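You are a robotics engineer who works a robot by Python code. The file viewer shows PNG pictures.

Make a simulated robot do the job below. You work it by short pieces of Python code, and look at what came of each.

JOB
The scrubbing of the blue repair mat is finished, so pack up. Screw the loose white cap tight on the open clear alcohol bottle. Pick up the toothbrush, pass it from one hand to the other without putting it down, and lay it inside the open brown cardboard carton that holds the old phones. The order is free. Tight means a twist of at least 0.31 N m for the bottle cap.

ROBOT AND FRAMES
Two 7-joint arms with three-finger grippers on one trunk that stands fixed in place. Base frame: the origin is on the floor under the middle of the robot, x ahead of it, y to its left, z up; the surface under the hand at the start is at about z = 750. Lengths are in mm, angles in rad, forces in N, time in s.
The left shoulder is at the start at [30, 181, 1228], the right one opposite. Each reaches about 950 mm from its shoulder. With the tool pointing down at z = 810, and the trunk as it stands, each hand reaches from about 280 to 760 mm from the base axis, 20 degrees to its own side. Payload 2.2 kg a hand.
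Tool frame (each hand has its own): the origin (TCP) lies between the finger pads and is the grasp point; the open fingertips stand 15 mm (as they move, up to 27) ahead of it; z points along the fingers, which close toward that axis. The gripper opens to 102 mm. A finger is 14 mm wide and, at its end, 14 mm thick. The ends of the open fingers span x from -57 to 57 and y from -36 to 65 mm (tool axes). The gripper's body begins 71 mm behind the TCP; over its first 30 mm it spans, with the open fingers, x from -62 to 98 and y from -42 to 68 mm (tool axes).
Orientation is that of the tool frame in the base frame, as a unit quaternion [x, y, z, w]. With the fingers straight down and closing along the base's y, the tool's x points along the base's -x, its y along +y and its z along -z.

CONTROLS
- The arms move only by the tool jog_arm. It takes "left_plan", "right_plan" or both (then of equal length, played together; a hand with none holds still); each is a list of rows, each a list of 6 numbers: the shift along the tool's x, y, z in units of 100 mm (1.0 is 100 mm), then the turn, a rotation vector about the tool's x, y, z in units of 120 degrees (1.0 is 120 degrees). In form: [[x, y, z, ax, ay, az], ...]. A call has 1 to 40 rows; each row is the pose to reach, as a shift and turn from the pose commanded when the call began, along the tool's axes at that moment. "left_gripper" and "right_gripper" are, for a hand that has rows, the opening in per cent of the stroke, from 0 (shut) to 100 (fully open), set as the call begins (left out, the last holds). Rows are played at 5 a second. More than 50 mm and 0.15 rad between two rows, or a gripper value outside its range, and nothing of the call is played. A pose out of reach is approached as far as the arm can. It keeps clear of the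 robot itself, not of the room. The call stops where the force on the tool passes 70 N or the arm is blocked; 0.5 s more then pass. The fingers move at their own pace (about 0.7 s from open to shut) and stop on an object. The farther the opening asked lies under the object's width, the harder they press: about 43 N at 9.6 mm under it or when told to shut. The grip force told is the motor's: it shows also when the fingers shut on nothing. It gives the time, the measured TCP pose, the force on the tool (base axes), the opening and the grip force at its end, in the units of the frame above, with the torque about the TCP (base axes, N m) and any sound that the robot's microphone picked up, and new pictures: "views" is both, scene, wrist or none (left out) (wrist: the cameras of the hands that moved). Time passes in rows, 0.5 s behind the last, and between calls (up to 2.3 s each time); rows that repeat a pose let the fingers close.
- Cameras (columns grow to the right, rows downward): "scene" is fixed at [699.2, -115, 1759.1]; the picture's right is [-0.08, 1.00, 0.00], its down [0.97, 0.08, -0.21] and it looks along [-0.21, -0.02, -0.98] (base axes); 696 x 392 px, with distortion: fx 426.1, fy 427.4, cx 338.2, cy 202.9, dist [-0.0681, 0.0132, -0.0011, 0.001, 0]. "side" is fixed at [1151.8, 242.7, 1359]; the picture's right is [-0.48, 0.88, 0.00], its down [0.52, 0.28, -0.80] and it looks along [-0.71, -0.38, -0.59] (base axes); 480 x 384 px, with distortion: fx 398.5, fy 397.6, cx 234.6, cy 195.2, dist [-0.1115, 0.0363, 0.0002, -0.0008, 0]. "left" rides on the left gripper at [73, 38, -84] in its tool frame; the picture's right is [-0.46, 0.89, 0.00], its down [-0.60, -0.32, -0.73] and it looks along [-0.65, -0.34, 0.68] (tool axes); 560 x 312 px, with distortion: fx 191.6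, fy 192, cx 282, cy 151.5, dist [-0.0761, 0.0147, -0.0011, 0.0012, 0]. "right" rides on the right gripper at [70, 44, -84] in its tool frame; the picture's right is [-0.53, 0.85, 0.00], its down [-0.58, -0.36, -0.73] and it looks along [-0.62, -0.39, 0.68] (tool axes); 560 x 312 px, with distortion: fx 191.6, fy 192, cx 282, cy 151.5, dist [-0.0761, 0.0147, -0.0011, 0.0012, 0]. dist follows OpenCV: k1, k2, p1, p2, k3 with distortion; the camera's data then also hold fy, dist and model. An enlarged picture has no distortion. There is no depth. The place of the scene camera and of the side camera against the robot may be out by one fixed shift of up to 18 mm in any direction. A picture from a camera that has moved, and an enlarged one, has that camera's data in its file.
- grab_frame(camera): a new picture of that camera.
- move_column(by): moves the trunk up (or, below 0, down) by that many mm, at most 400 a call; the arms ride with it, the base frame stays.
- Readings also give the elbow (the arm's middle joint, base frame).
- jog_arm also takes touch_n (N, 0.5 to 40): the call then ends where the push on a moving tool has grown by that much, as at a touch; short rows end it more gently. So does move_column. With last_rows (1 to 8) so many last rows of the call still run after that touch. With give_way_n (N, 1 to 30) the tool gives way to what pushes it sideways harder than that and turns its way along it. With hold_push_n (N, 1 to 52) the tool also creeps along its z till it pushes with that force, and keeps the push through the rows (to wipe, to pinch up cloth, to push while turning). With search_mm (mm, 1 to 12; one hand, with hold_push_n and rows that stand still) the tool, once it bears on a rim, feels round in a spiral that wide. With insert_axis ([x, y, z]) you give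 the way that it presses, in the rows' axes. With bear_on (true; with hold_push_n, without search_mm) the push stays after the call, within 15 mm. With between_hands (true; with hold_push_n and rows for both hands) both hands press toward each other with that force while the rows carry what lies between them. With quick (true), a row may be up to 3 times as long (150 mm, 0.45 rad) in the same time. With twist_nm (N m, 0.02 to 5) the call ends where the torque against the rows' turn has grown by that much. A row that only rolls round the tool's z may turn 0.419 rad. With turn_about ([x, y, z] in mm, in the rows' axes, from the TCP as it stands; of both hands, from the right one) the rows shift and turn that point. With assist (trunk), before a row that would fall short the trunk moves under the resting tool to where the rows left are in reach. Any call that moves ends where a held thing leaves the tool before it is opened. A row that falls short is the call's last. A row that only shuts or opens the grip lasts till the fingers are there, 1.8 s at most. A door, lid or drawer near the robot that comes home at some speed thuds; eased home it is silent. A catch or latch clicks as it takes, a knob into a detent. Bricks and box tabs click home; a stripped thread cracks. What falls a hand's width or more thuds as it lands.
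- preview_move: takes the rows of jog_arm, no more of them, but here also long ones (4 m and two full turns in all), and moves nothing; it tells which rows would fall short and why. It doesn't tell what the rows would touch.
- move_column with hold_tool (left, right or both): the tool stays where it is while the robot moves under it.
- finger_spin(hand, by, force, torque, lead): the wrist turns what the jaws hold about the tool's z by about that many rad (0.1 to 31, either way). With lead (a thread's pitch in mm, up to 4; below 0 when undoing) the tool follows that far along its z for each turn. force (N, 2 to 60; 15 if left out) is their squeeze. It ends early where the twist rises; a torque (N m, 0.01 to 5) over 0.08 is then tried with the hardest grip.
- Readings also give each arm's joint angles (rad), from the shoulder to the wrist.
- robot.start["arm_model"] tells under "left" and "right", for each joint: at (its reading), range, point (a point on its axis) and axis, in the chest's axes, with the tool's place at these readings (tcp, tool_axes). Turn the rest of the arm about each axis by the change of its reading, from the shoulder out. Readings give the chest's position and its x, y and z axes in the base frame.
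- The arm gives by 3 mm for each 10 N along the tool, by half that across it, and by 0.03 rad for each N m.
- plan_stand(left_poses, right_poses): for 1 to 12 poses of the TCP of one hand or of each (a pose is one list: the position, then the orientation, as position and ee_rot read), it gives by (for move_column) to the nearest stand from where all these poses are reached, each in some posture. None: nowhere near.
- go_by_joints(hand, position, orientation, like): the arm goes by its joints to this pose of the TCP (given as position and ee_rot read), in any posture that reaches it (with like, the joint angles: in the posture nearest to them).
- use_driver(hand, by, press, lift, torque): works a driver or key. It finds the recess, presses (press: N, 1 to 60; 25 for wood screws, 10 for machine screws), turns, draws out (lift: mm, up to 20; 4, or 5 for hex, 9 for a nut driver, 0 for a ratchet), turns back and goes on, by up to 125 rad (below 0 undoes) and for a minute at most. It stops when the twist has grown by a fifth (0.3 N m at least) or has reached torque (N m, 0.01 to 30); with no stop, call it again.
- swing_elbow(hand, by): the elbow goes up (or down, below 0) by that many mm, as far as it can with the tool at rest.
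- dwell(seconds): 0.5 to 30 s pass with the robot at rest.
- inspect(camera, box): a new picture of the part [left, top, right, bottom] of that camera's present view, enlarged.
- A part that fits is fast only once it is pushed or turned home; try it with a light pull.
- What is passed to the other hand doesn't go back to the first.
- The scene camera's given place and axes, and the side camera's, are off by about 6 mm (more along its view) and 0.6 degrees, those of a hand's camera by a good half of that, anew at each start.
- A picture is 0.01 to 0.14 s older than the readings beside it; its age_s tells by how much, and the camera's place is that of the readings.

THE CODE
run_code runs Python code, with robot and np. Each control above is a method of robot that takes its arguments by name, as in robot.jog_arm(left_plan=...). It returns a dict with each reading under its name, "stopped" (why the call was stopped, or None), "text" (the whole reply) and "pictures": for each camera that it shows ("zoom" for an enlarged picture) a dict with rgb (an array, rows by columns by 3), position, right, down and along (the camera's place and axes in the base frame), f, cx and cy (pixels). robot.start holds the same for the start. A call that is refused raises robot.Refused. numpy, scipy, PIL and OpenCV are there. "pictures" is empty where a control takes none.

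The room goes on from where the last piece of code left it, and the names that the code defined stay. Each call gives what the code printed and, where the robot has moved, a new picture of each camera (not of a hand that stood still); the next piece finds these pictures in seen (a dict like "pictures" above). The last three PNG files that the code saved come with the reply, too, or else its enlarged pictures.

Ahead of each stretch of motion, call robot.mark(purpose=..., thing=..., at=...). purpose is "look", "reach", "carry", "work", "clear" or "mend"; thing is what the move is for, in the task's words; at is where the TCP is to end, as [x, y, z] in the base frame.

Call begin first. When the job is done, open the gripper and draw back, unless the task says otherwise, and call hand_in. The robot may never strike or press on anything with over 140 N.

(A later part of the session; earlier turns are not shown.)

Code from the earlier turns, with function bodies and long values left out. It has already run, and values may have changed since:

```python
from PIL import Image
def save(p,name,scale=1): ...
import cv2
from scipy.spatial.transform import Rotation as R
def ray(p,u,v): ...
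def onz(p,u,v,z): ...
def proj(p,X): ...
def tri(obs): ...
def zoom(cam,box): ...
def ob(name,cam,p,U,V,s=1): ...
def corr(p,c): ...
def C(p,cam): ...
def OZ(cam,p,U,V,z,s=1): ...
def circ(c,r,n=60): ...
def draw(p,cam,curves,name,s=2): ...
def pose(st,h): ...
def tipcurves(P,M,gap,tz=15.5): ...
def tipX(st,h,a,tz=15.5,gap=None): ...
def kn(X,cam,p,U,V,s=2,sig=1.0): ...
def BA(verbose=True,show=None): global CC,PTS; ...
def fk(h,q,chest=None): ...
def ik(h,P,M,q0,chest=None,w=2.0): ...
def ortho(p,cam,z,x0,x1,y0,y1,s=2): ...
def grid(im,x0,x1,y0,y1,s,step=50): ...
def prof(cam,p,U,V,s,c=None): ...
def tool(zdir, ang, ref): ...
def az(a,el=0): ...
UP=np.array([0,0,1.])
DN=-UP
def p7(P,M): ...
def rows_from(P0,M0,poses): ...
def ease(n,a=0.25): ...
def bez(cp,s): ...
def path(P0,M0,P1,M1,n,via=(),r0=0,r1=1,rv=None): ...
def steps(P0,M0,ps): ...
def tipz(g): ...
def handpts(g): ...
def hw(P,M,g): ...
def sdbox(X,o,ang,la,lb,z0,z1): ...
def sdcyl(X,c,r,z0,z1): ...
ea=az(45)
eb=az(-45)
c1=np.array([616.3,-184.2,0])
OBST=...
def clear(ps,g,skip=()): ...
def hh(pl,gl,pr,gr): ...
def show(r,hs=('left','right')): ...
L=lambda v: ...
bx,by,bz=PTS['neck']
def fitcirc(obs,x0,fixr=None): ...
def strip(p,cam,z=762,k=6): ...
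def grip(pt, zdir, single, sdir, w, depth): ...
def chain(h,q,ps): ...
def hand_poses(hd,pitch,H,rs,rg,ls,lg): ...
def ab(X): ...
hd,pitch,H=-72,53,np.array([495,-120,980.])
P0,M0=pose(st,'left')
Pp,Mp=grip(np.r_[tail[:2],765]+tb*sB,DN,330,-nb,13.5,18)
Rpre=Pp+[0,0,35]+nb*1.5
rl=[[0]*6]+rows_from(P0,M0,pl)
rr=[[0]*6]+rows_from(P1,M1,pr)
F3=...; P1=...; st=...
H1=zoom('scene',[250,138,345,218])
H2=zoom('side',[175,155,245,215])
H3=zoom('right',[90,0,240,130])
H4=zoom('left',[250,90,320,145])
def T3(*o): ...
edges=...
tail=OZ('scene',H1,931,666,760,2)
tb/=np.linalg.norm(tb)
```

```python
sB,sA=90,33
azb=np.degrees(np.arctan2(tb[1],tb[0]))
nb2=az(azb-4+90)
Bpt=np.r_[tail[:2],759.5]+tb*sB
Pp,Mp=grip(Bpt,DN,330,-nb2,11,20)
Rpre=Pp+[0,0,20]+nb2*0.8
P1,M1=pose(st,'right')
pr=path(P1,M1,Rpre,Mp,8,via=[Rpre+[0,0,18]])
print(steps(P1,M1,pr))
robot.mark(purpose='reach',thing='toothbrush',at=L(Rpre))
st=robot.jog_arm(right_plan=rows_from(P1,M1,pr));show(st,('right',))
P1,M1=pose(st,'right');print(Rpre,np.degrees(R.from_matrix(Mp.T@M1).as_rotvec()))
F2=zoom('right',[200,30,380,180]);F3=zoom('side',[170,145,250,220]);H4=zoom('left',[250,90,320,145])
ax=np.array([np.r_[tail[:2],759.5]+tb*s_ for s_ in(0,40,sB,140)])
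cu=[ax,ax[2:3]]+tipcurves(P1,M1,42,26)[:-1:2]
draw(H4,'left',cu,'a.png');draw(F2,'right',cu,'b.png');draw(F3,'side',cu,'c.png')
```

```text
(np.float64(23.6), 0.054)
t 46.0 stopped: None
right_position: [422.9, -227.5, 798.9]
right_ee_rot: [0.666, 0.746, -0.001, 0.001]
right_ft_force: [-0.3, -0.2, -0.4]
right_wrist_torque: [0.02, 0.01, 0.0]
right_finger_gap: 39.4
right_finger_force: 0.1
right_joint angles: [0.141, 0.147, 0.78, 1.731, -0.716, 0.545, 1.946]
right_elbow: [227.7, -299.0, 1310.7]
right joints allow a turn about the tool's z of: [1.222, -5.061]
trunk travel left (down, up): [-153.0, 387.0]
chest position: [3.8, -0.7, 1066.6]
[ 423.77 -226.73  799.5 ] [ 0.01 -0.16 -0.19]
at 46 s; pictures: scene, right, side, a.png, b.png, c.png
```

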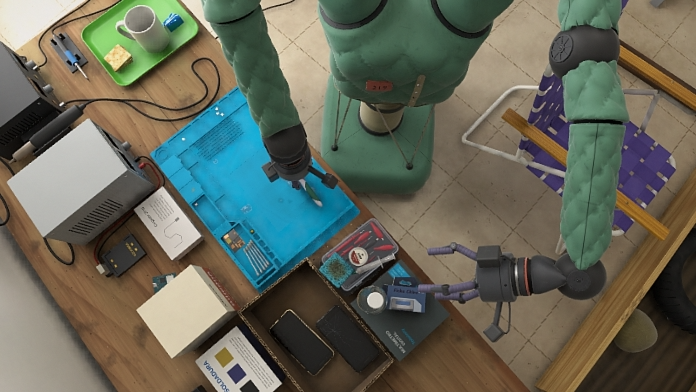

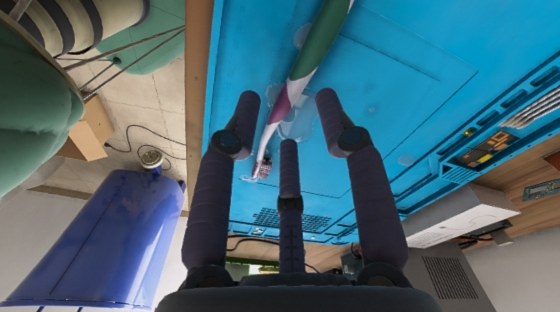

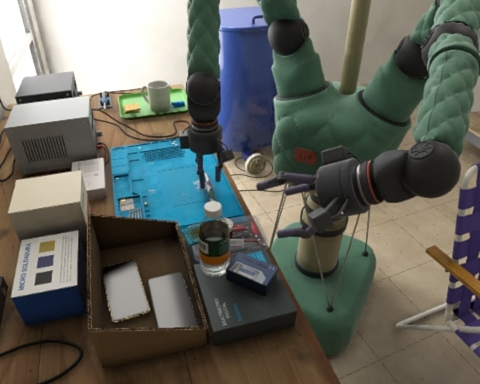

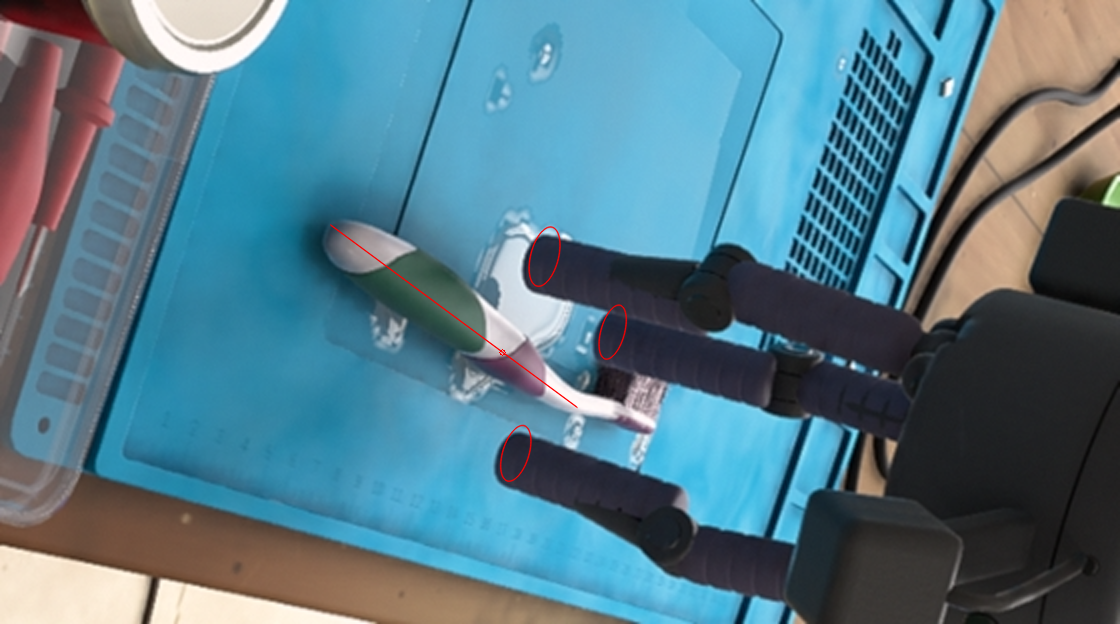

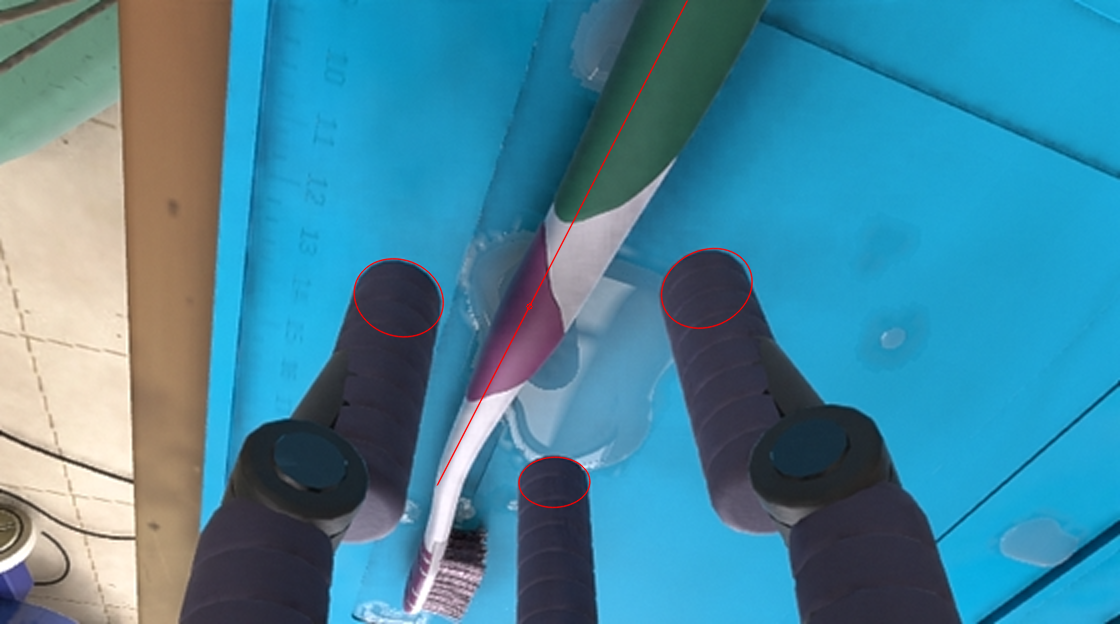

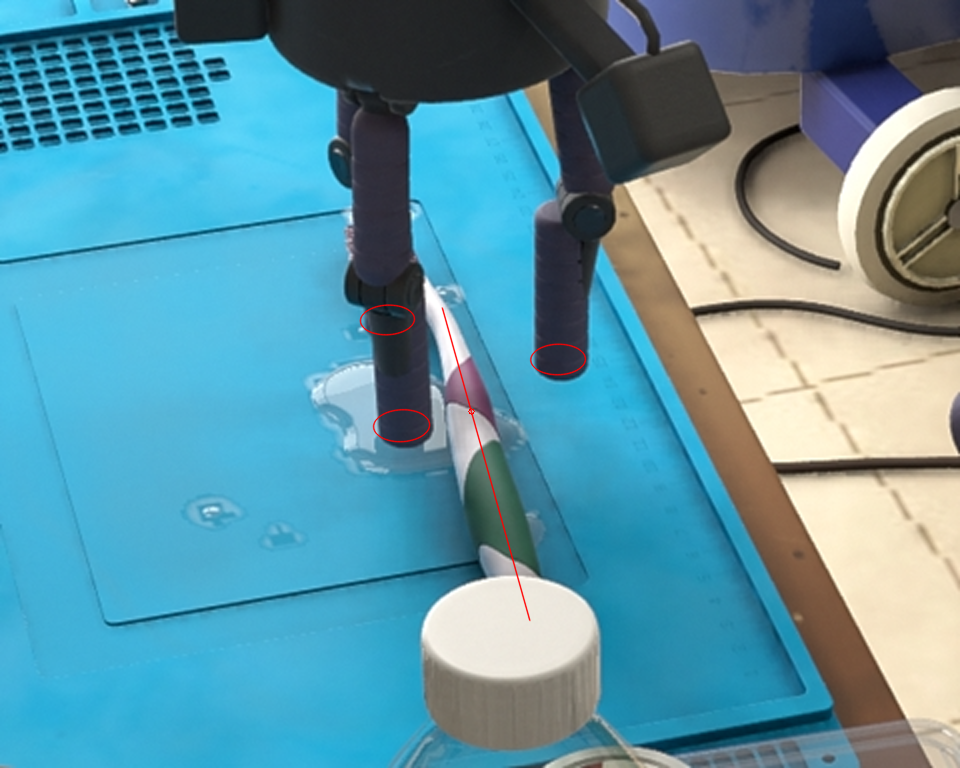

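```python
T=Pp+[0.3,0,0.3]
robot.mark(purpose='reach',thing='toothbrush',at=L(T))
st=robot.jog_arm(right_plan=rows_from(P1,M1,path(P1,M1,T,Mp,6)),touch_n=3);show(st,('right',))
P1,M1=pose(st,'right')
if P1[2]<782:
    up=0.008 if st['stopped'] or st['right_ft_force'][2]>1.5 else 0
    st=robot.jog_arm(right_plan=[[0,0,-up,0,0,0]]*2,right_gripper=11);show(st,('right',))
F2=zoom('right',[200,30,380,180]);F3=zoom('side',[170,145,250,220]);H4=zoom('left',[250,90,320,145])
save(H4,'a.png',2);save(F2,'b.png',2);save(F3,'c.png',2)
```

```text
t 47.8 stopped: None
right_position: [424.2, -224.4, 780.3]
right_ee_rot: [0.666, 0.746, 0.0, 0.0]
right_ft_force: [-0.3, 0.7, 0.7]
right_wrist_torque: [0.02, -0.03, 0.03]
right_finger_gap: 39.4
right_finger_force: 0.1
right_joint angles: [0.152, 0.178, 0.812, 1.702, -0.754, 0.518, 1.979]
right_elbow: [238.9, -297.6, 1300.7]
right joints allow a turn about the tool's z of: [1.222, -5.236]
trunk travel left (down, up): [-153.0, 387.0]
chest position: [3.7, -0.6, 1066.6]
t 49.0 stopped: None
right_position: [424.0, -224.3, 780.8]
right_ee_rot: [0.669, 0.743, 0.0, -0.001]
right_ft_force: [-0.7, 1.9, 2.8]
right_mean force: [-0.46, 0.85, 2.54]
right_wrist_torque: [0.06, -0.02, 0.01]
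right_finger_gap: 14.8
right_finger_force: 25.6
right_joint angles: [0.154, 0.176, 0.81, 1.702, -0.749, 0.518, 1.981]
right_elbow: [238.9, -297.6, 1300.7]
right joints allow a turn about the tool's z of: [1.222, -5.236]
trunk travel left (down, up): [-153.0, 387.0]
chest position: [3.6, -0.4, 1066.6]
at 49 s; pictures: scene, right, side, a.png, b.png, c.png
```

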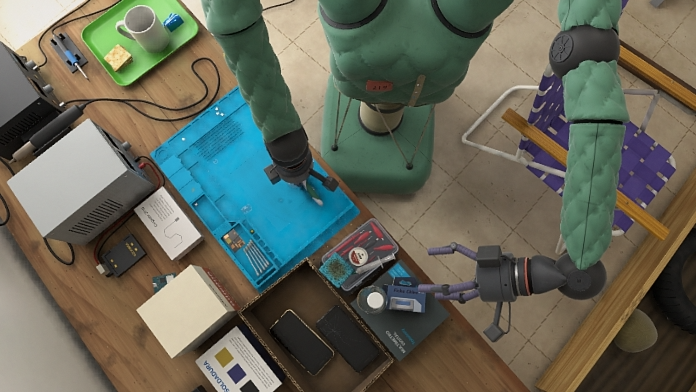

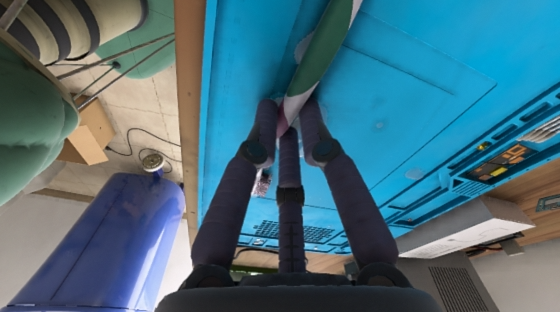

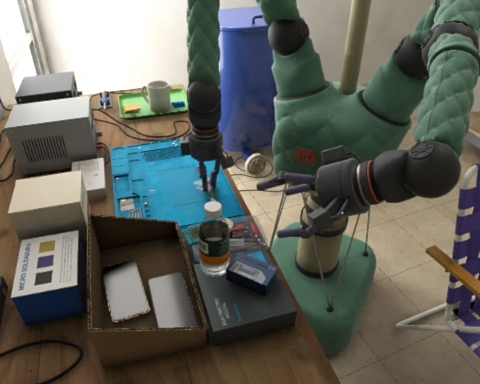

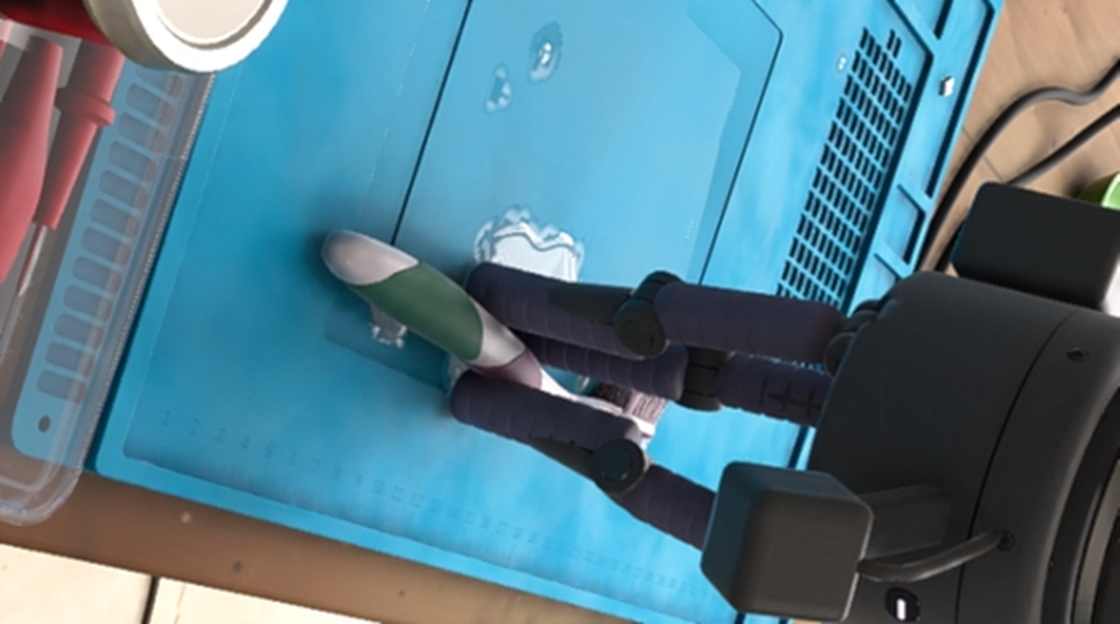

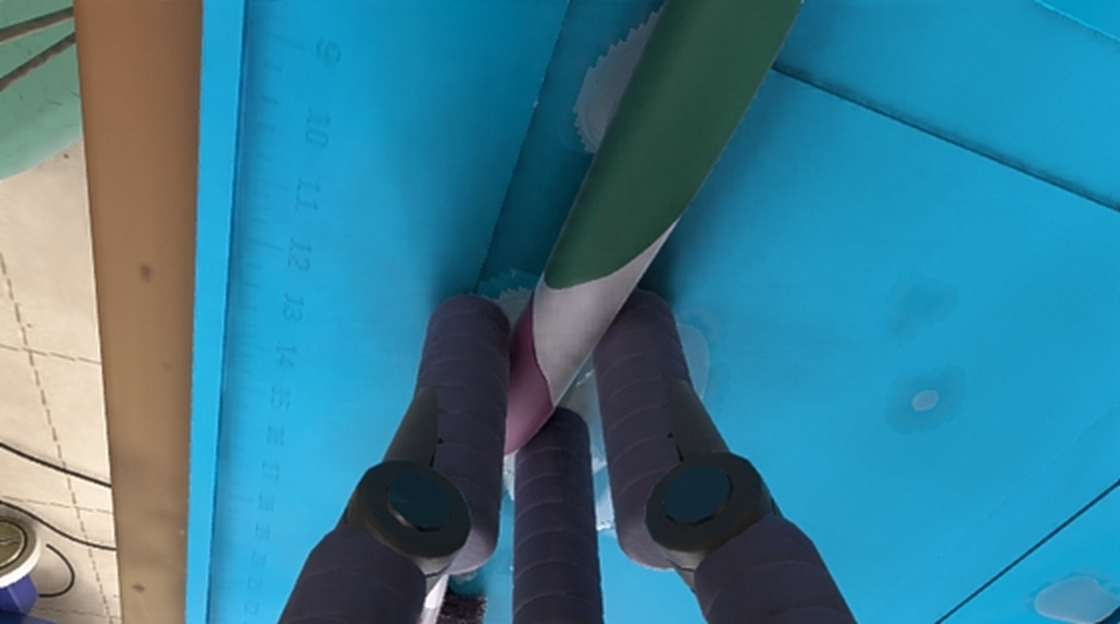

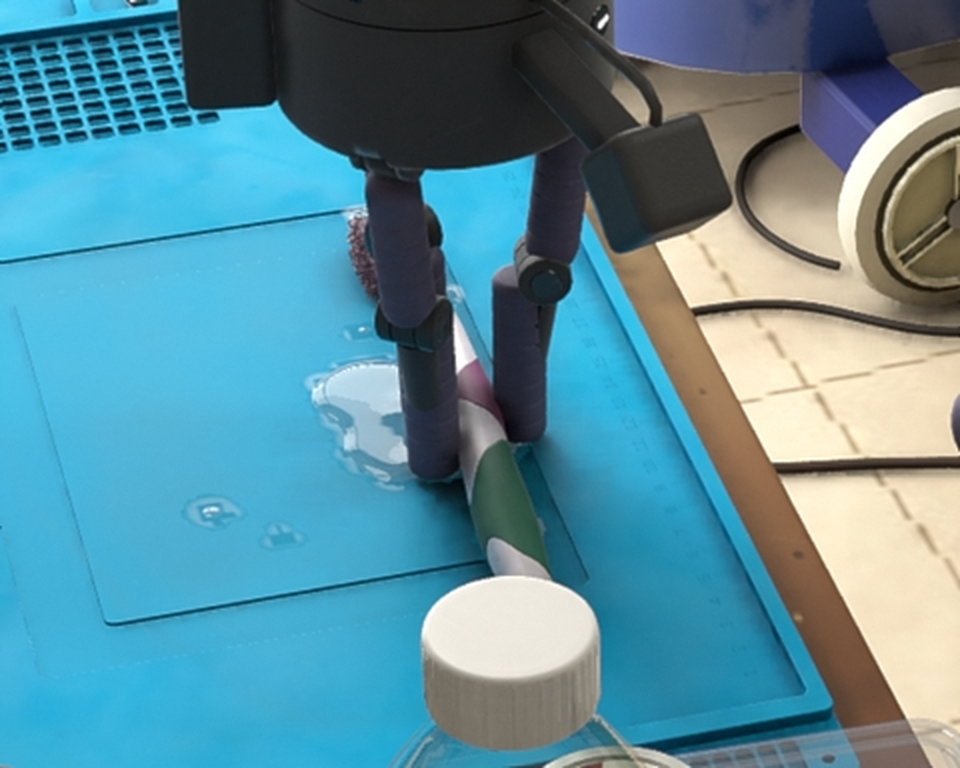

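```python
P0,M0=pose(st,'left');P1,M1=pose(st,'right')
tl_=np.array([488,-163,759.5]);t_=az(219.7)
tail_R=M1.T@(tl_-P1);t_R=M1.T@t_
t=az(hd+90);zl=az(hd,-pitch);zr=az(hd+180,-(90-pitch))
MRh=tool(zr,np.degrees(np.arctan2(t_R[1],t_R[0])),t);PRh=H-MRh@(tail_R+t_R*sA)
PLh,MLh=grip(H,zl,90,-zr,14,18)
Lpre=PLh-zl*45
n=30
pr=path(P1,M1,PRh,MRh,n,via=[P1+[0,0,130],PRh+[-20,-50,0]],r0=0.1)
pl=path(P0,M0,Lpre,MLh,n,via=[P0+[-20,30,70],Lpre-zl*70])
def brushclear(ps,tl,tt,other=None,g=40):
    out={}
    for i,(P,M) in enumerate(ps):
        X=P+np.array([tl+tt*s_ for s_ in range(5,188,7)])@M.T
        d={k:f(X).min()-7 for k,f in OBST.items()}
        if other: Y,r=hw(*other[i],g); d['hand']=(np.linalg.norm(X[:,None]-Y[None],axis=2)-r).min()-7
        for k,v in d.items():
            if k not in out or v<out[k][0]: out[k]=(round(float(v),1),i)
    return {k:v for k,v in out.items() if v[0]<60}
print(steps(P1,M1,pr),steps(P0,M0,pl),clear(pl,85),clear(pr[4:],15),hh(pl,40,pr,15),brushclear(pr[4:],tail_R,t_R,pl[4:]))
print(np.degrees(R.from_matrix(M1.T@MRh).as_rotvec()),chain('right',np.array(st['right_joint angles']),pr),chain('left',np.array(st['left_joint angles']),pl))
rl=rows_from(P0,M0,pl);rr=rows_from(P1,M1,pr)
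print(robot.preview_move(left_plan=rl+rows_from(P0,M0,[(PLh,MLh)]),right_plan=rr+rr[-1:])['text'])
```

```text
(np.float64(15.7), 0.138) (np.float64(15.0), 0.021) {} {'table': (27.2, 0)} (22.9, 29) {'table': (25.8, 0), 'bottle': (53.8, 25), 'hand': (30.2, 25)}
[ -66.91   28.12 -143.29] (array([ 0.14,  0.54,  0.37,  1.2 ,  0.49,  1.42, -1.56]), np.float64(0.0003283422912811208)) (array([-0.4 , -0.41,  1.65,  0.76,  0.22,  0.87, -2.58]), np.float64(0.00010478164804649801))
every row is in reach
at 49 s; pictures: scene, side
```

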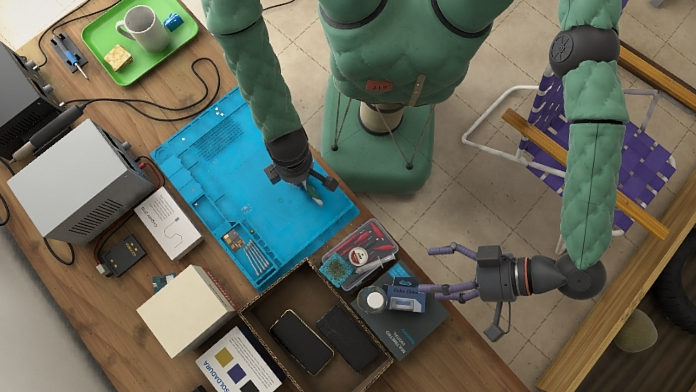

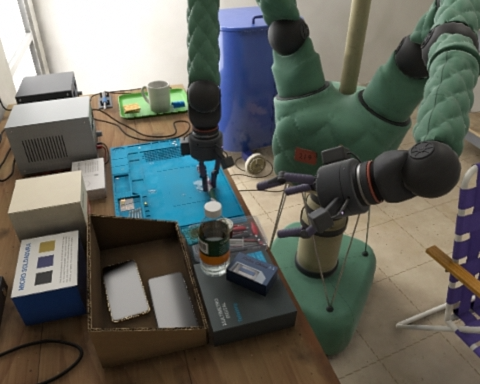

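```python
robot.mark(purpose='carry',thing='toothbrush',at=L(PRh))
st=robot.jog_arm(left_plan=rl,right_plan=rr,left_gripper=39);show(st)
P0,M0=pose(st,'left');P1,M1=pose(st,'right');print(Lpre,PRh,np.degrees(R.from_matrix(MLh.T@M0).as_rotvec()),np.degrees(R.from_matrix(MRh.T@M1).as_rotvec()))
ax=P1+np.array([tail_R+t_R*s_ for s_ in(0,sA,sB,140)])@M1.T
def zat(cam,X,w,h):
    p=robot.grab_frame(camera=cam)['pictures'][cam];u,v=proj(C(p,cam),X)[0];Hh,W=p['rgb'].shape[:2]
    return zoom(cam,[int(max(0,u-w)),int(max(0,v-h)),int(min(W,u+w)),int(min(Hh,v+h))])
J1=zat('scene',ax[2],60,60);J2=zat('side',ax[2],50,45);J3=zat('left',ax[1],110,70);J4=zoom('right',[200,30,380,180])
cu=[ax,ax[1:2]]+tipcurves(P0,M0,40,26)[:-1:2]
draw(J1,'scene',cu,'a.png');draw(J2,'side',cu,'b.png');draw(J3,'left',cu,'c.png')
```

```text
t 56.2 stopped: None
left_position: [481.9, -79.6, 1025.2]
left_ee_rot: [0.937, 0.147, 0.049, 0.314]
left_ft_force: [-0.3, -0.3, -0.1]
left_wrist_torque: [0.0, 0.03, -0.02]
left_finger_gap: 37.0
left_finger_force: 0.1
left_joint angles: [-0.396, -0.361, 1.487, 0.946, 0.243, 0.801, -2.615]
left_elbow: [141.2, 212.3, 1290.5]
right_position: [550.5, -114.5, 997.7]
right_ee_rot: [-0.54, 0.714, 0.421, 0.144]
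right_ft_force: [-0.4, -0.4, 0.0]
right_wrist_torque: [0.01, 0.0, 0.01]
right_finger_gap: 14.3
right_finger_force: 25.6
right_joint angles: [0.131, 0.538, 0.346, 1.237, 0.494, 1.403, -1.557]
right_elbow: [292.3, -299.4, 1292.1]
left joints allow a turn about the tool's z of: [0.349, -5.585]
right joints allow a turn about the tool's z of: [4.538, -1.396]
trunk travel left (down, up): [-153.0, 387.0]
chest position: [3.5, -1.1, 1066.3]
[ 482.13  -80.4  1027.51] [ 551.79 -115.48  997.8 ] [-0.05 -0.13  0.12] [-0.06  0.21  0.19]
at 56 s; pictures: scene, right, left, side, a.png, b.png, c.png
```

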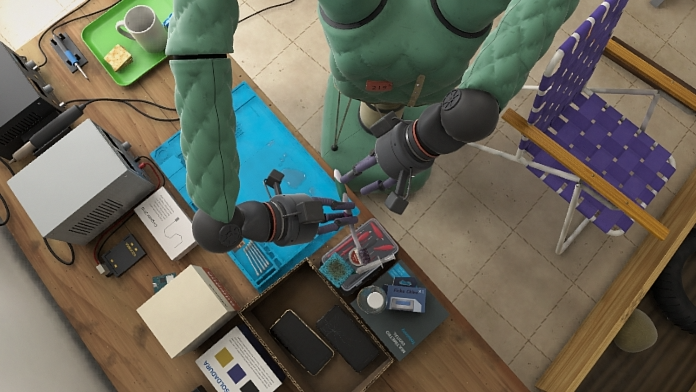

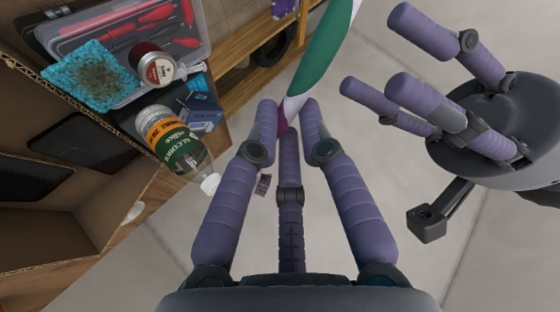

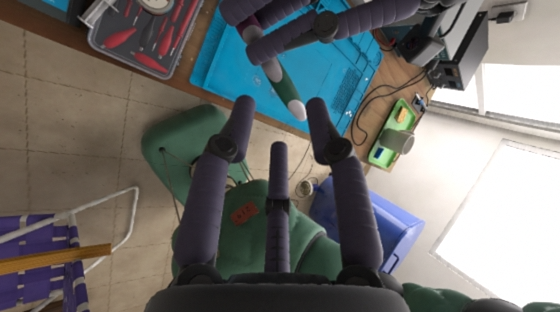

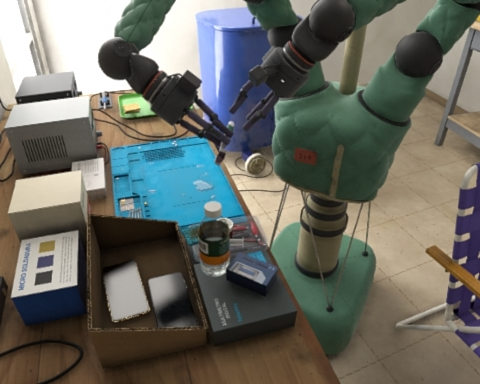

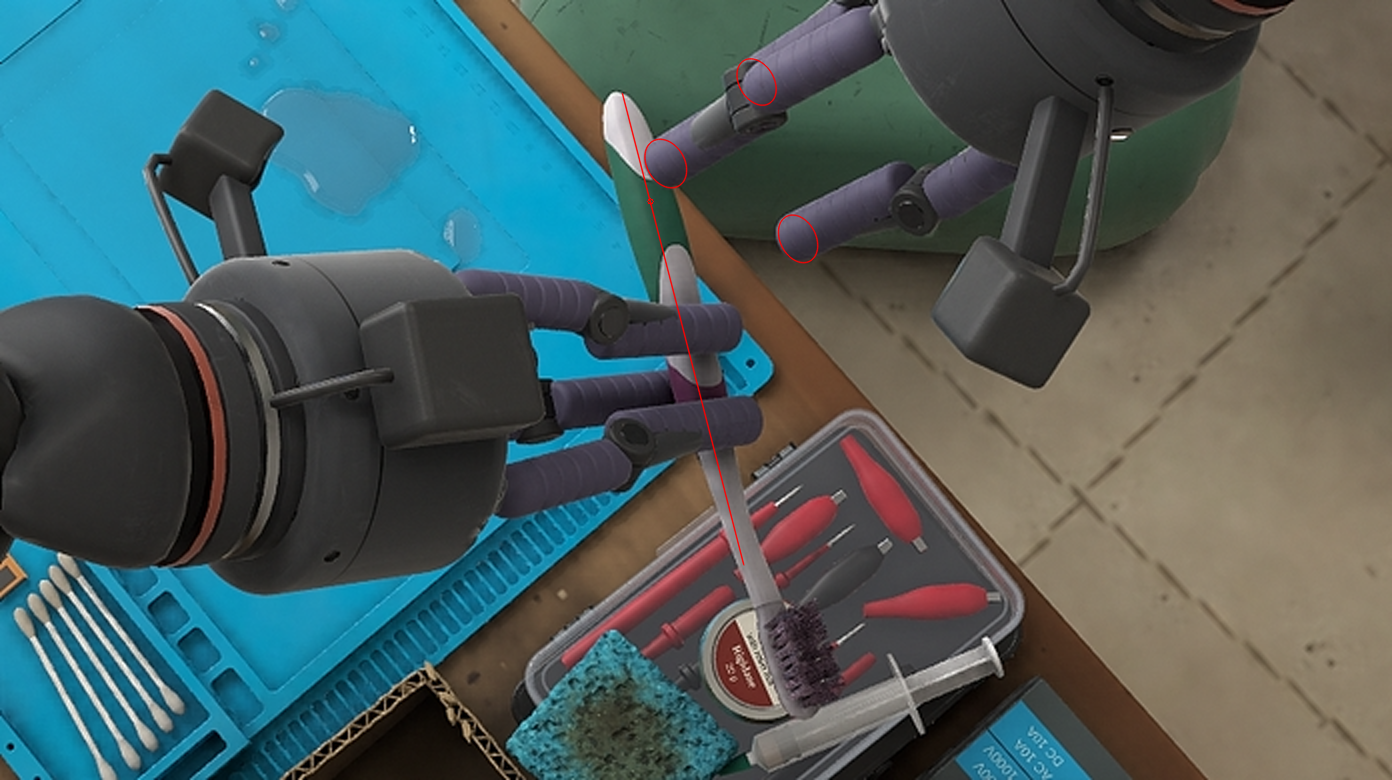

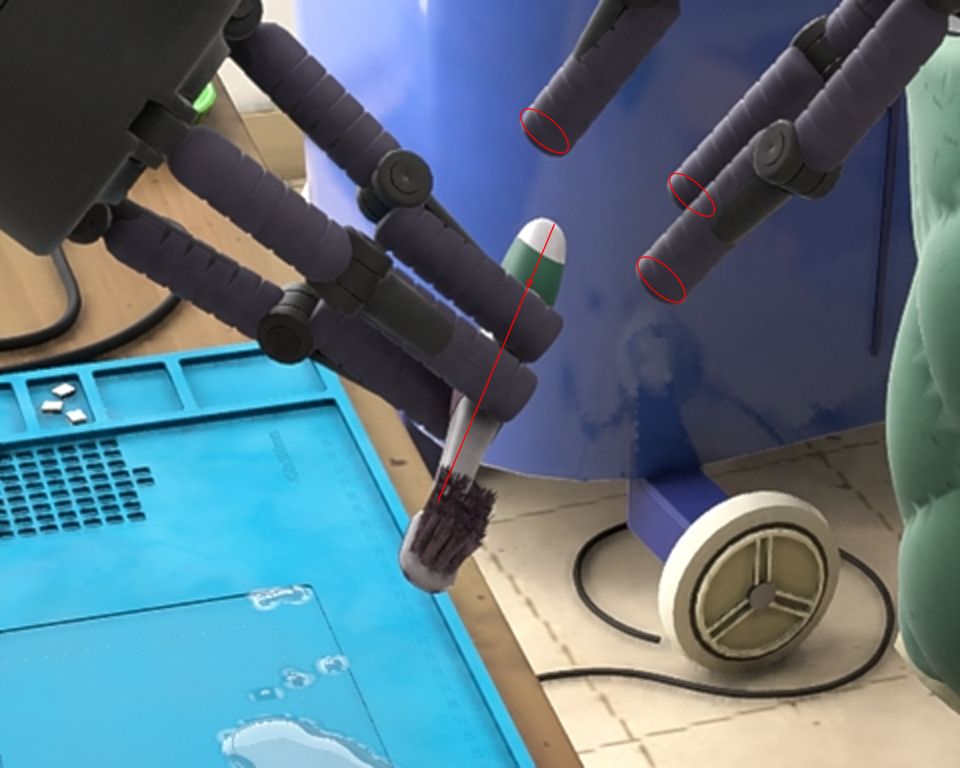

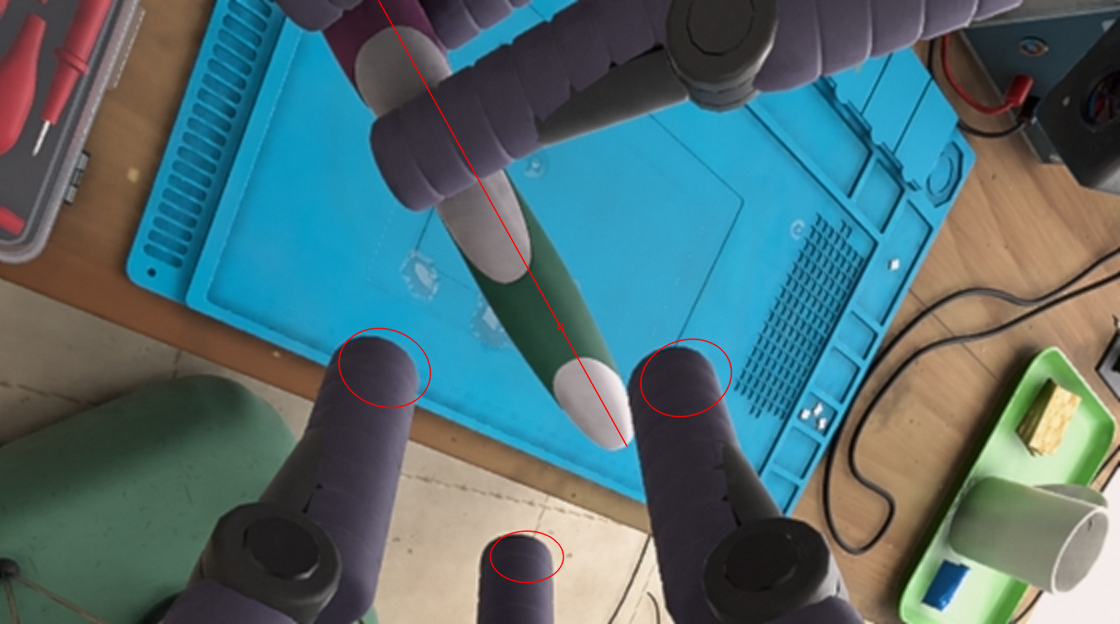

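```python
tt=M1@t_R
A=P1+M1@(tail_R+t_R*35)-0.8*zr
PLh,MLh=grip(A,zl,90,-zr,14,18)
pl=path(P0,M0,PLh,MLh,7,via=[PLh-zl*20+zr*1.5])
print(hh(pl,39,[(P1,M1)]*7,16),brushclear([(P1,M1)]*7,tail_R,t_R,pl,39))
robot.mark(purpose='reach',thing='toothbrush',at=L(PLh))
st=robot.jog_arm(left_plan=rows_from(P0,M0,pl),touch_n=3);show(st)
P0,M0=pose(st,'left');P1,M1=pose(st,'right');err=MLh.T@(P0-PLh);print('err',err)
if st['stopped'] is None and abs(err[1])<2 and abs(err[2])<2.5:
    st=robot.jog_arm(left_plan=[[0]*6]*2,left_gripper=14);show(st)
J1=zat('scene',ax[2],60,60);J2=zat('side',ax[2],50,45);J3=zat('left',ax[1],110,70)
save(J1,'a.png',2);save(J2,'b.png',2);save(J3,'c.png',2)
```

```text
(9.9, 6) {'bottle': (54.0, 0), 'hand': (2.7, 6)}
t 58.8 stopped: None
left_position: [490.7, -104.7, 992.2]
left_ee_rot: [0.937, 0.147, 0.049, 0.314]
left_ft_force: [0.1, 0.4, 0.6]
left_wrist_torque: [0.0, 0.01, -0.03]
left_finger_gap: 37.0
left_finger_force: 0.0
left_joint angles: [-0.414, -0.232, 1.452, 0.944, 0.262, 0.709, -2.627]
left_elbow: [162.8, 195.3, 1285.3]
right_position: [550.5, -114.4, 997.8]
right_ee_rot: [-0.54, 0.715, 0.421, 0.145]
right_ft_force: [-0.6, -0.4, 0.0]
right_wrist_torque: [0.01, 0.01, 0.01]
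right_finger_gap: 14.3
right_finger_force: 25.1
right_joint angles: [0.131, 0.538, 0.346, 1.237, 0.494, 1.403, -1.559]
right_elbow: [289.8, -298.1, 1289.4]
left joints allow a turn about the tool's z of: [0.349, -5.76]
trunk travel left (down, up): [-153.0, 387.0]
chest position: [3.6, -1.3, 1066.4]
err [-0.36 -0.52 -0.46]
t 59.9 stopped: None
left_position: [491.0, -104.5, 992.1]
left_ee_rot: [0.936, 0.151, 0.048, 0.314]
left_ft_force: [0.7, -0.4, -0.3]
left_mean force: [0.11, 0.3, -0.27]
left_wrist_torque: [0.03, 0.14, 0.18]
left_finger_gap: 19.7
left_finger_force: 31.9
left_joint angles: [-0.414, -0.23, 1.45, 0.944, 0.258, 0.71, -2.616]
left_elbow: [163.8, 199.2, 1286.7]
right_position: [550.9, -114.5, 997.5]
right_ee_rot: [-0.541, 0.713, 0.421, 0.146]
right_ft_force: [-1.7, 0.6, 1.8]
right_mean force: [-0.29, -0.27, 0.03]
right_wrist_torque: [0.01, -0.02, -0.13]
right_finger_gap: 14.3
right_finger_force: 25.3
right_joint angles: [0.131, 0.536, 0.347, 1.237, 0.496, 1.4, -1.56]
right_elbow: [292.0, -299.5, 1295.3]
left joints allow a turn about the tool's z of: [0.349, -5.76]
trunk travel left (down, up): [-153.0, 387.0]
chest position: [3.6, -1.3, 1066.4]
at 60 s; pictures: scene, left, side, a.png, b.png, c.png
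```

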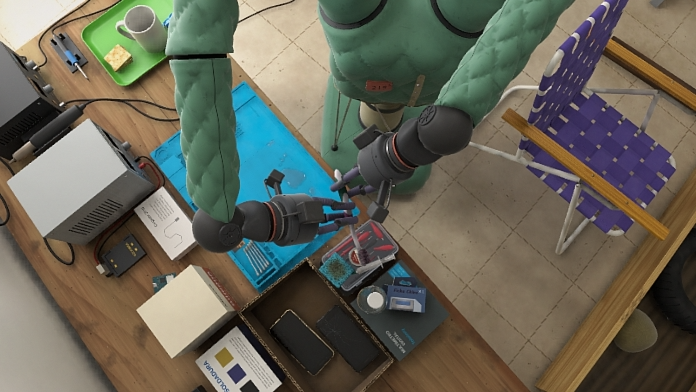

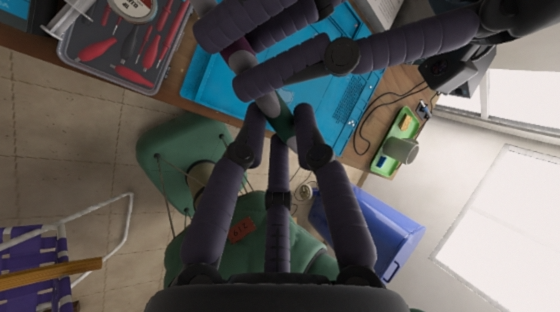

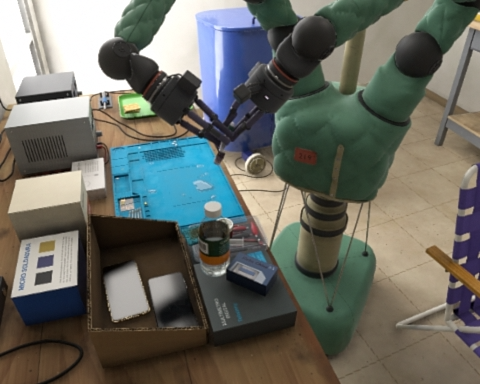

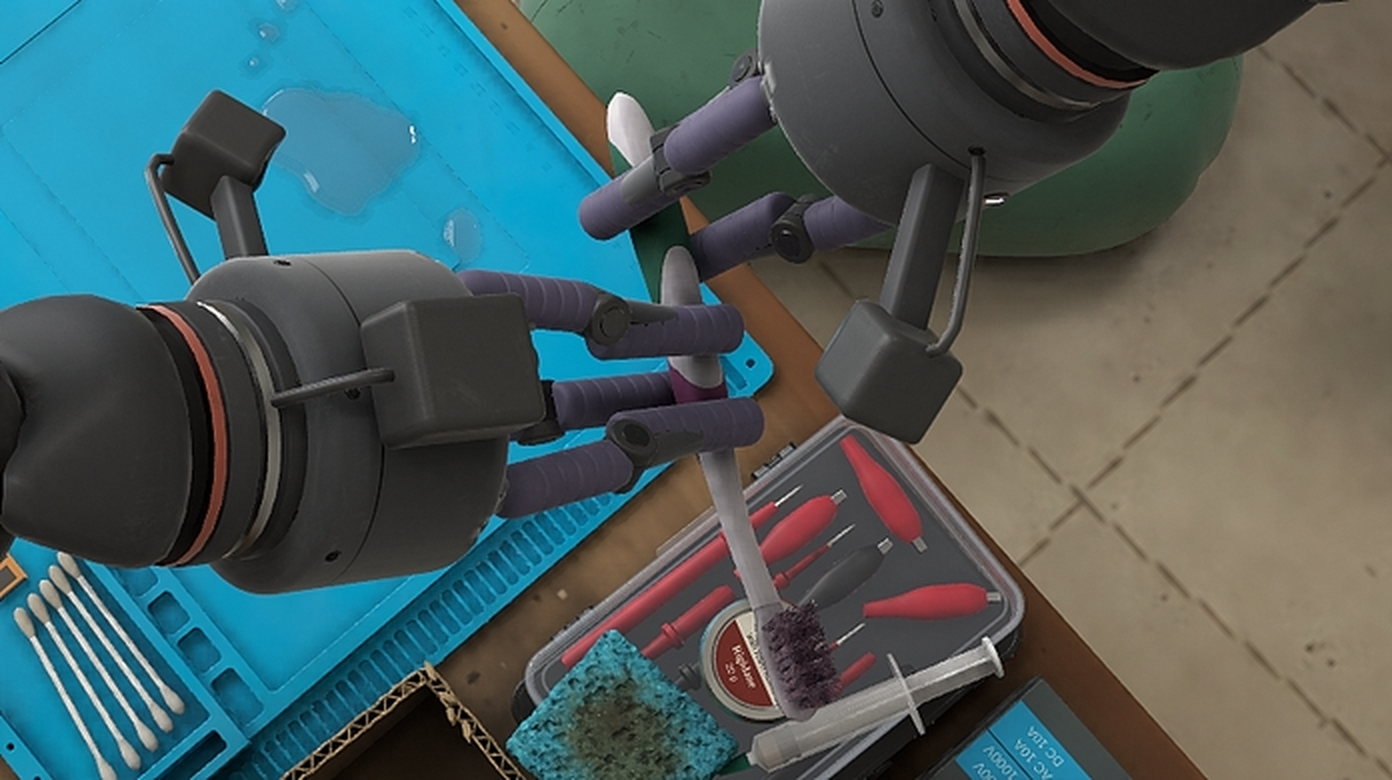

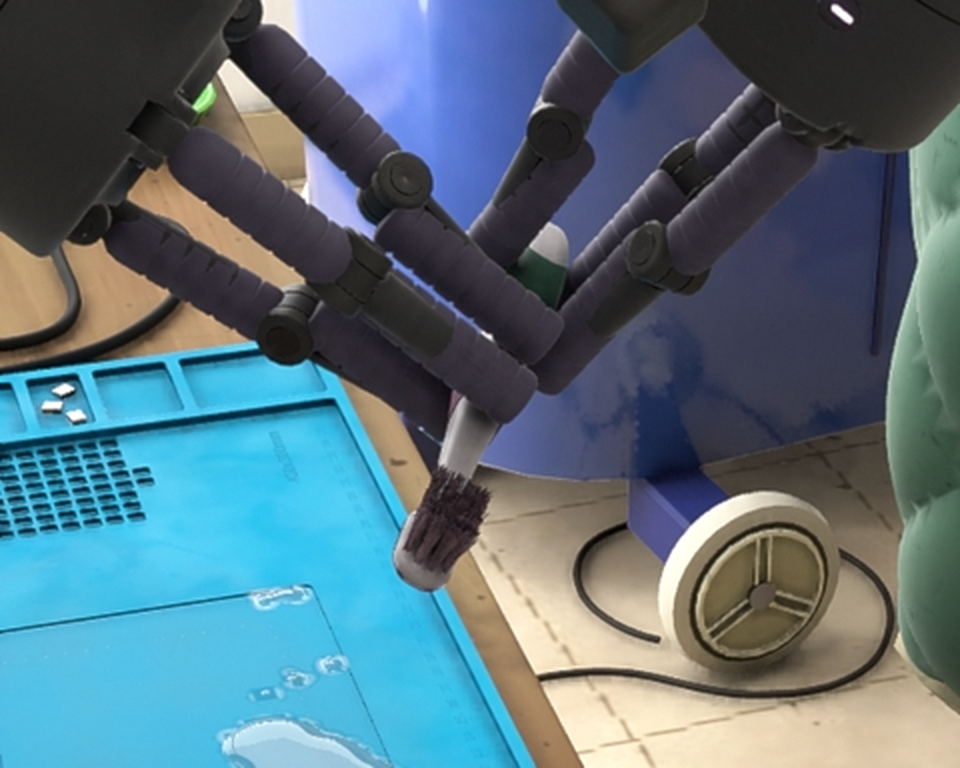

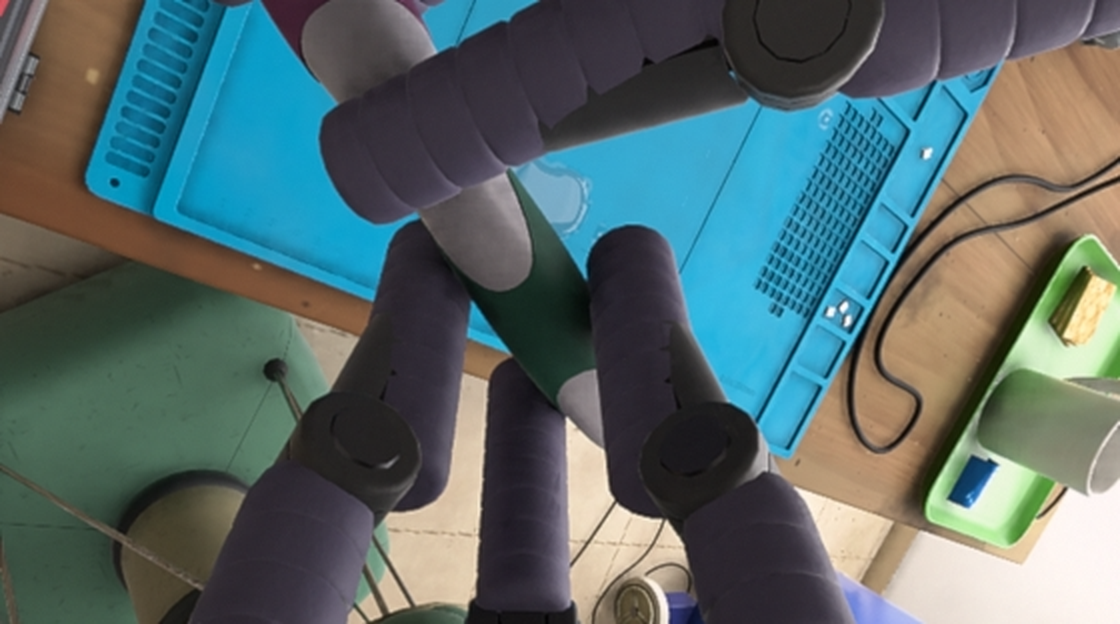

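```python
P0,M0=pose(st,'left');P1,M1=pose(st,'right')
tl3=T3(('scene',J1,619,96),('side',J2,553,226));hd3=T3(('scene',J1,803,716),('side',J2,420,584));print(tl3,hd3)
print('in left tool',M0.T@(tl3[0]-P0),M0.T@(hd3[0]-P0))
tail_L=np.array([-35,4.6,17.5]);t_L=M0.T@(hd3[0]-tl3[0]);t_L[2]=M0.T[2]@tt*187;t_L/=np.linalg.norm(t_L);print(t_L)
zp=az(-45,-74)
MLp=tool(zp,np.degrees(np.arctan2(t_L[1],t_L[0])),ea)
Gp=c1+ea*62+eb*60+[0,0,771]
PLp=Gp-MLp@(tail_L+t_L*35)
Lab=PLp+[0,0,35]
Rrest=np.array([500,-380,1070.]);Mrest=R.from_rotvec(np.cross(zr,DN)/np.linalg.norm(np.cross(zr,DN))*np.radians(35)).as_matrix()@M1
pr=path(P1,M1,Rrest,Mrest,16,via=[P1-zr*60,P1-zr*110],r0=0.25)
pl=path(P0,M0,Lab,MLp,20,via=[P0+[60,-95,15],Lab+[-15,-40,160],Lab+[0,-5,60]],r1=0.7)
pl=[(P0,M0)]*6+pl;pr=pr+[pr[-1]]*10
print(steps(P0,M0,pl),steps(P1,M1,pr),clear(pl,20),clear(pr,34),hh(pl,20,pr,34),hh(pl[7:],20,pr[7:],34),brushclear(pl[5:],tail_L,t_L,pr[5:],34))
print(clear([(PLp,MLp)],34),brushclear([(PLp,MLp)],tail_L,t_L))
rl=rows_from(P0,M0,pl);rr=rows_from(P1,M1,pr)
print(robot.preview_move(left_plan=rl+rows_from(P0,M0,[(PLp-[0,0,5],MLp)]),right_plan=rr+rr[-1:])['text'])
```

```text
(array([ 462.83, -129.72,  979.63]), [0.43582969754724543, 0.4358296975473181]) (array([635.89, -66.92, 985.87]), [0.5448804662228789, 0.5448804662229266])
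in left tool [-34.59   4.47  19.22] [149.4    4.39  10.19]
[ 1. -0.  0.]
(np.float64(26.0), 0.056) (np.float64(34.5), 0.068) {'table': (38.1, 25), 'wall_near': (34.7, 25), 'wall_end': (31.8, 21)} {} (8.8, 0) (50.5, 0) {'table': (45.7, 20), 'bottle': (50.5, 4), 'wall_near': (48.3, 20), 'wall_end': (17.5, 17), 'hand': (45.2, 0)}
{'table': (1.4, 0), 'bottle': (44.5, 0), 'case': (38.1, 0), 'wall_near': (15.2, 0), 'wall_end': (18.3, 0)} {'table': (10.7, 0), 'wall_near': (47.0, 0), 'wall_end': (19.0, 0)}
every row is in reach
at 60 s; pictures: scene, side
```

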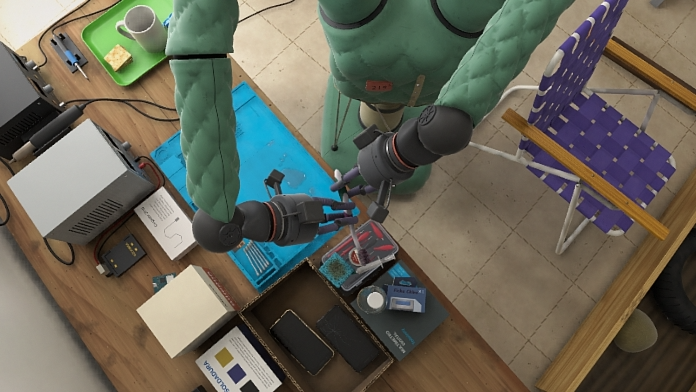

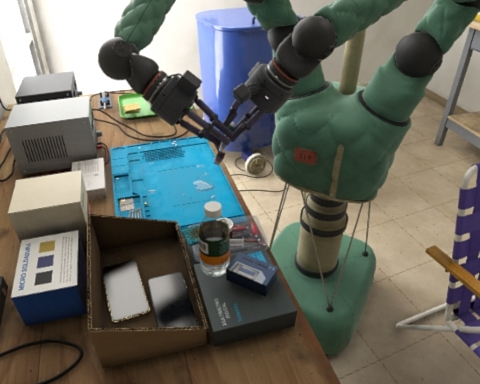

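```python
pl=[(P0,M0)]*6+path(P0,M0,Lab,MLp,20,via=[P0+[70,-105,20],Lab+[0,-30,175],Lab+[5,5,75]],r1=0.7)
print(steps(P0,M0,pl),clear(pl,20),hh(pl[7:],20,pr[7:],34),brushclear(pl[5:],tail_L,t_L,pr[5:],34))
rl=rows_from(P0,M0,pl)
pv=robot.preview_move(left_plan=rl,right_plan=rr)['text'];print(pv)
if 'every row' in pv:
    robot.mark(purpose='clear',thing='toothbrush',at=L(P1))
    st=robot.jog_arm(right_plan=[[0]*6],right_gripper=34);show(st)
    if st['stopped'] is None and st['right_finger_gap']>29 and st['left_finger_force']>20:
        robot.mark(purpose='carry',thing='toothbrush',at=L(Lab))
        st=robot.jog_arm(left_plan=rl,right_plan=rr);show(st)
        P0,M0=pose(st,'left');print(Lab,np.degrees(R.from_matrix(MLp.T@M0).as_rotvec()))
        ax=P0+np.array([tail_L+t_L*s_ for s_ in(0,35,90,187)])@M0.T
        J1=zat('scene',ax[2],70,60);J2=zat('side',ax[2],70,65);J3=zat('left',ax[1],150,110)
        cu=[ax,ax-[0,0,40]]
        draw(J1,'scene',cu,'a.png');draw(J2,'side',cu,'b.png');draw(J3,'left',cu,'c.png')
```

```text
(np.float64(26.9), 0.056) {'table': (38.1, 25), 'wall_near': (34.7, 25), 'wall_end': (33.8, 25)} (49.1, 0) {'table': (45.7, 20), 'bottle': (52.2, 4), 'wall_near': (48.3, 20), 'wall_end': (19.0, 20), 'hand': (45.2, 0)}
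every row is in reach
t 60.9 stopped: None
left_position: [490.8, -104.5, 992.6]
left_ee_rot: [0.936, 0.148, 0.049, 0.314]
left_ft_force: [0.2, 0.1, 0.2]
left_mean force: [-0.16, -0.01, -0.11]
left_wrist_torque: [0.02, 0.01, 0.01]
left_finger_gap: 19.7
left_finger_force: 31.1
left_joint angles: [-0.414, -0.232, 1.45, 0.942, 0.26, 0.71, -2.625]
left_elbow: [163.8, 199.2, 1286.7]
right_position: [550.4, -114.5, 997.3]
right_ee_rot: [-0.54, 0.714, 0.421, 0.145]
right_ft_force: [0.9, 0.3, 0.1]
right_mean force: [0.14, -0.17, 0.1]
right_wrist_torque: [-0.02, 0.02, -0.01]
right_finger_gap: 32.6
right_finger_force: 0.1
right_joint angles: [0.133, 0.536, 0.347, 1.239, 0.496, 1.4, -1.56]
right_elbow: [292.0, -299.5, 1295.3]
right joints allow a turn about the tool's z of: [4.538, -1.396]
trunk travel left (down, up): [-153.0, 387.0]
chest position: [3.6, -1.3, 1066.4]
t 66.5 stopped: None
left_position: [698.7, -176.3, 822.7]
left_ee_rot: [0.916, 0.375, 0.057, 0.129]
left_ft_force: [0.3, 0.5, -0.4]
left_wrist_torque: [0.0, 0.01, 0.0]
left_finger_gap: 19.7
left_finger_force: 31.2
left_joint angles: [-0.431, 1.236, 0.466, 0.349, -0.265, 0.977, -1.831]
left_elbow: [357.1, 42.1, 1118.1]
right_position: [500.2, -381.3, 1069.7]
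right_ee_rot: [-0.598, 0.786, 0.147, 0.049]
right_ft_force: [-0.6, -1.1, 0.4]
right_wrist_torque: [-0.01, 0.01, -0.01]
right_finger_gap: 32.6
right_finger_force: 0.0
right_joint angles: [0.339, 0.26, 0.236, 1.264, -0.084, 1.454, -1.611]
right_elbow: [191.4, -346.2, 1359.3]
left joints allow a turn about the tool's z of: [1.047, -4.887]
right joints allow a turn about the tool's z of: [4.538, -1.396]
trunk travel left (down, up): [-153.0, 387.0]
chest position: [3.2, -2.2, 1066.6]
[ 696.03 -176.25  821.62] [-0.21  0.31  0.49]
at 67 s; pictures: scene, right, left, side, a.png, b.png, c.png
```

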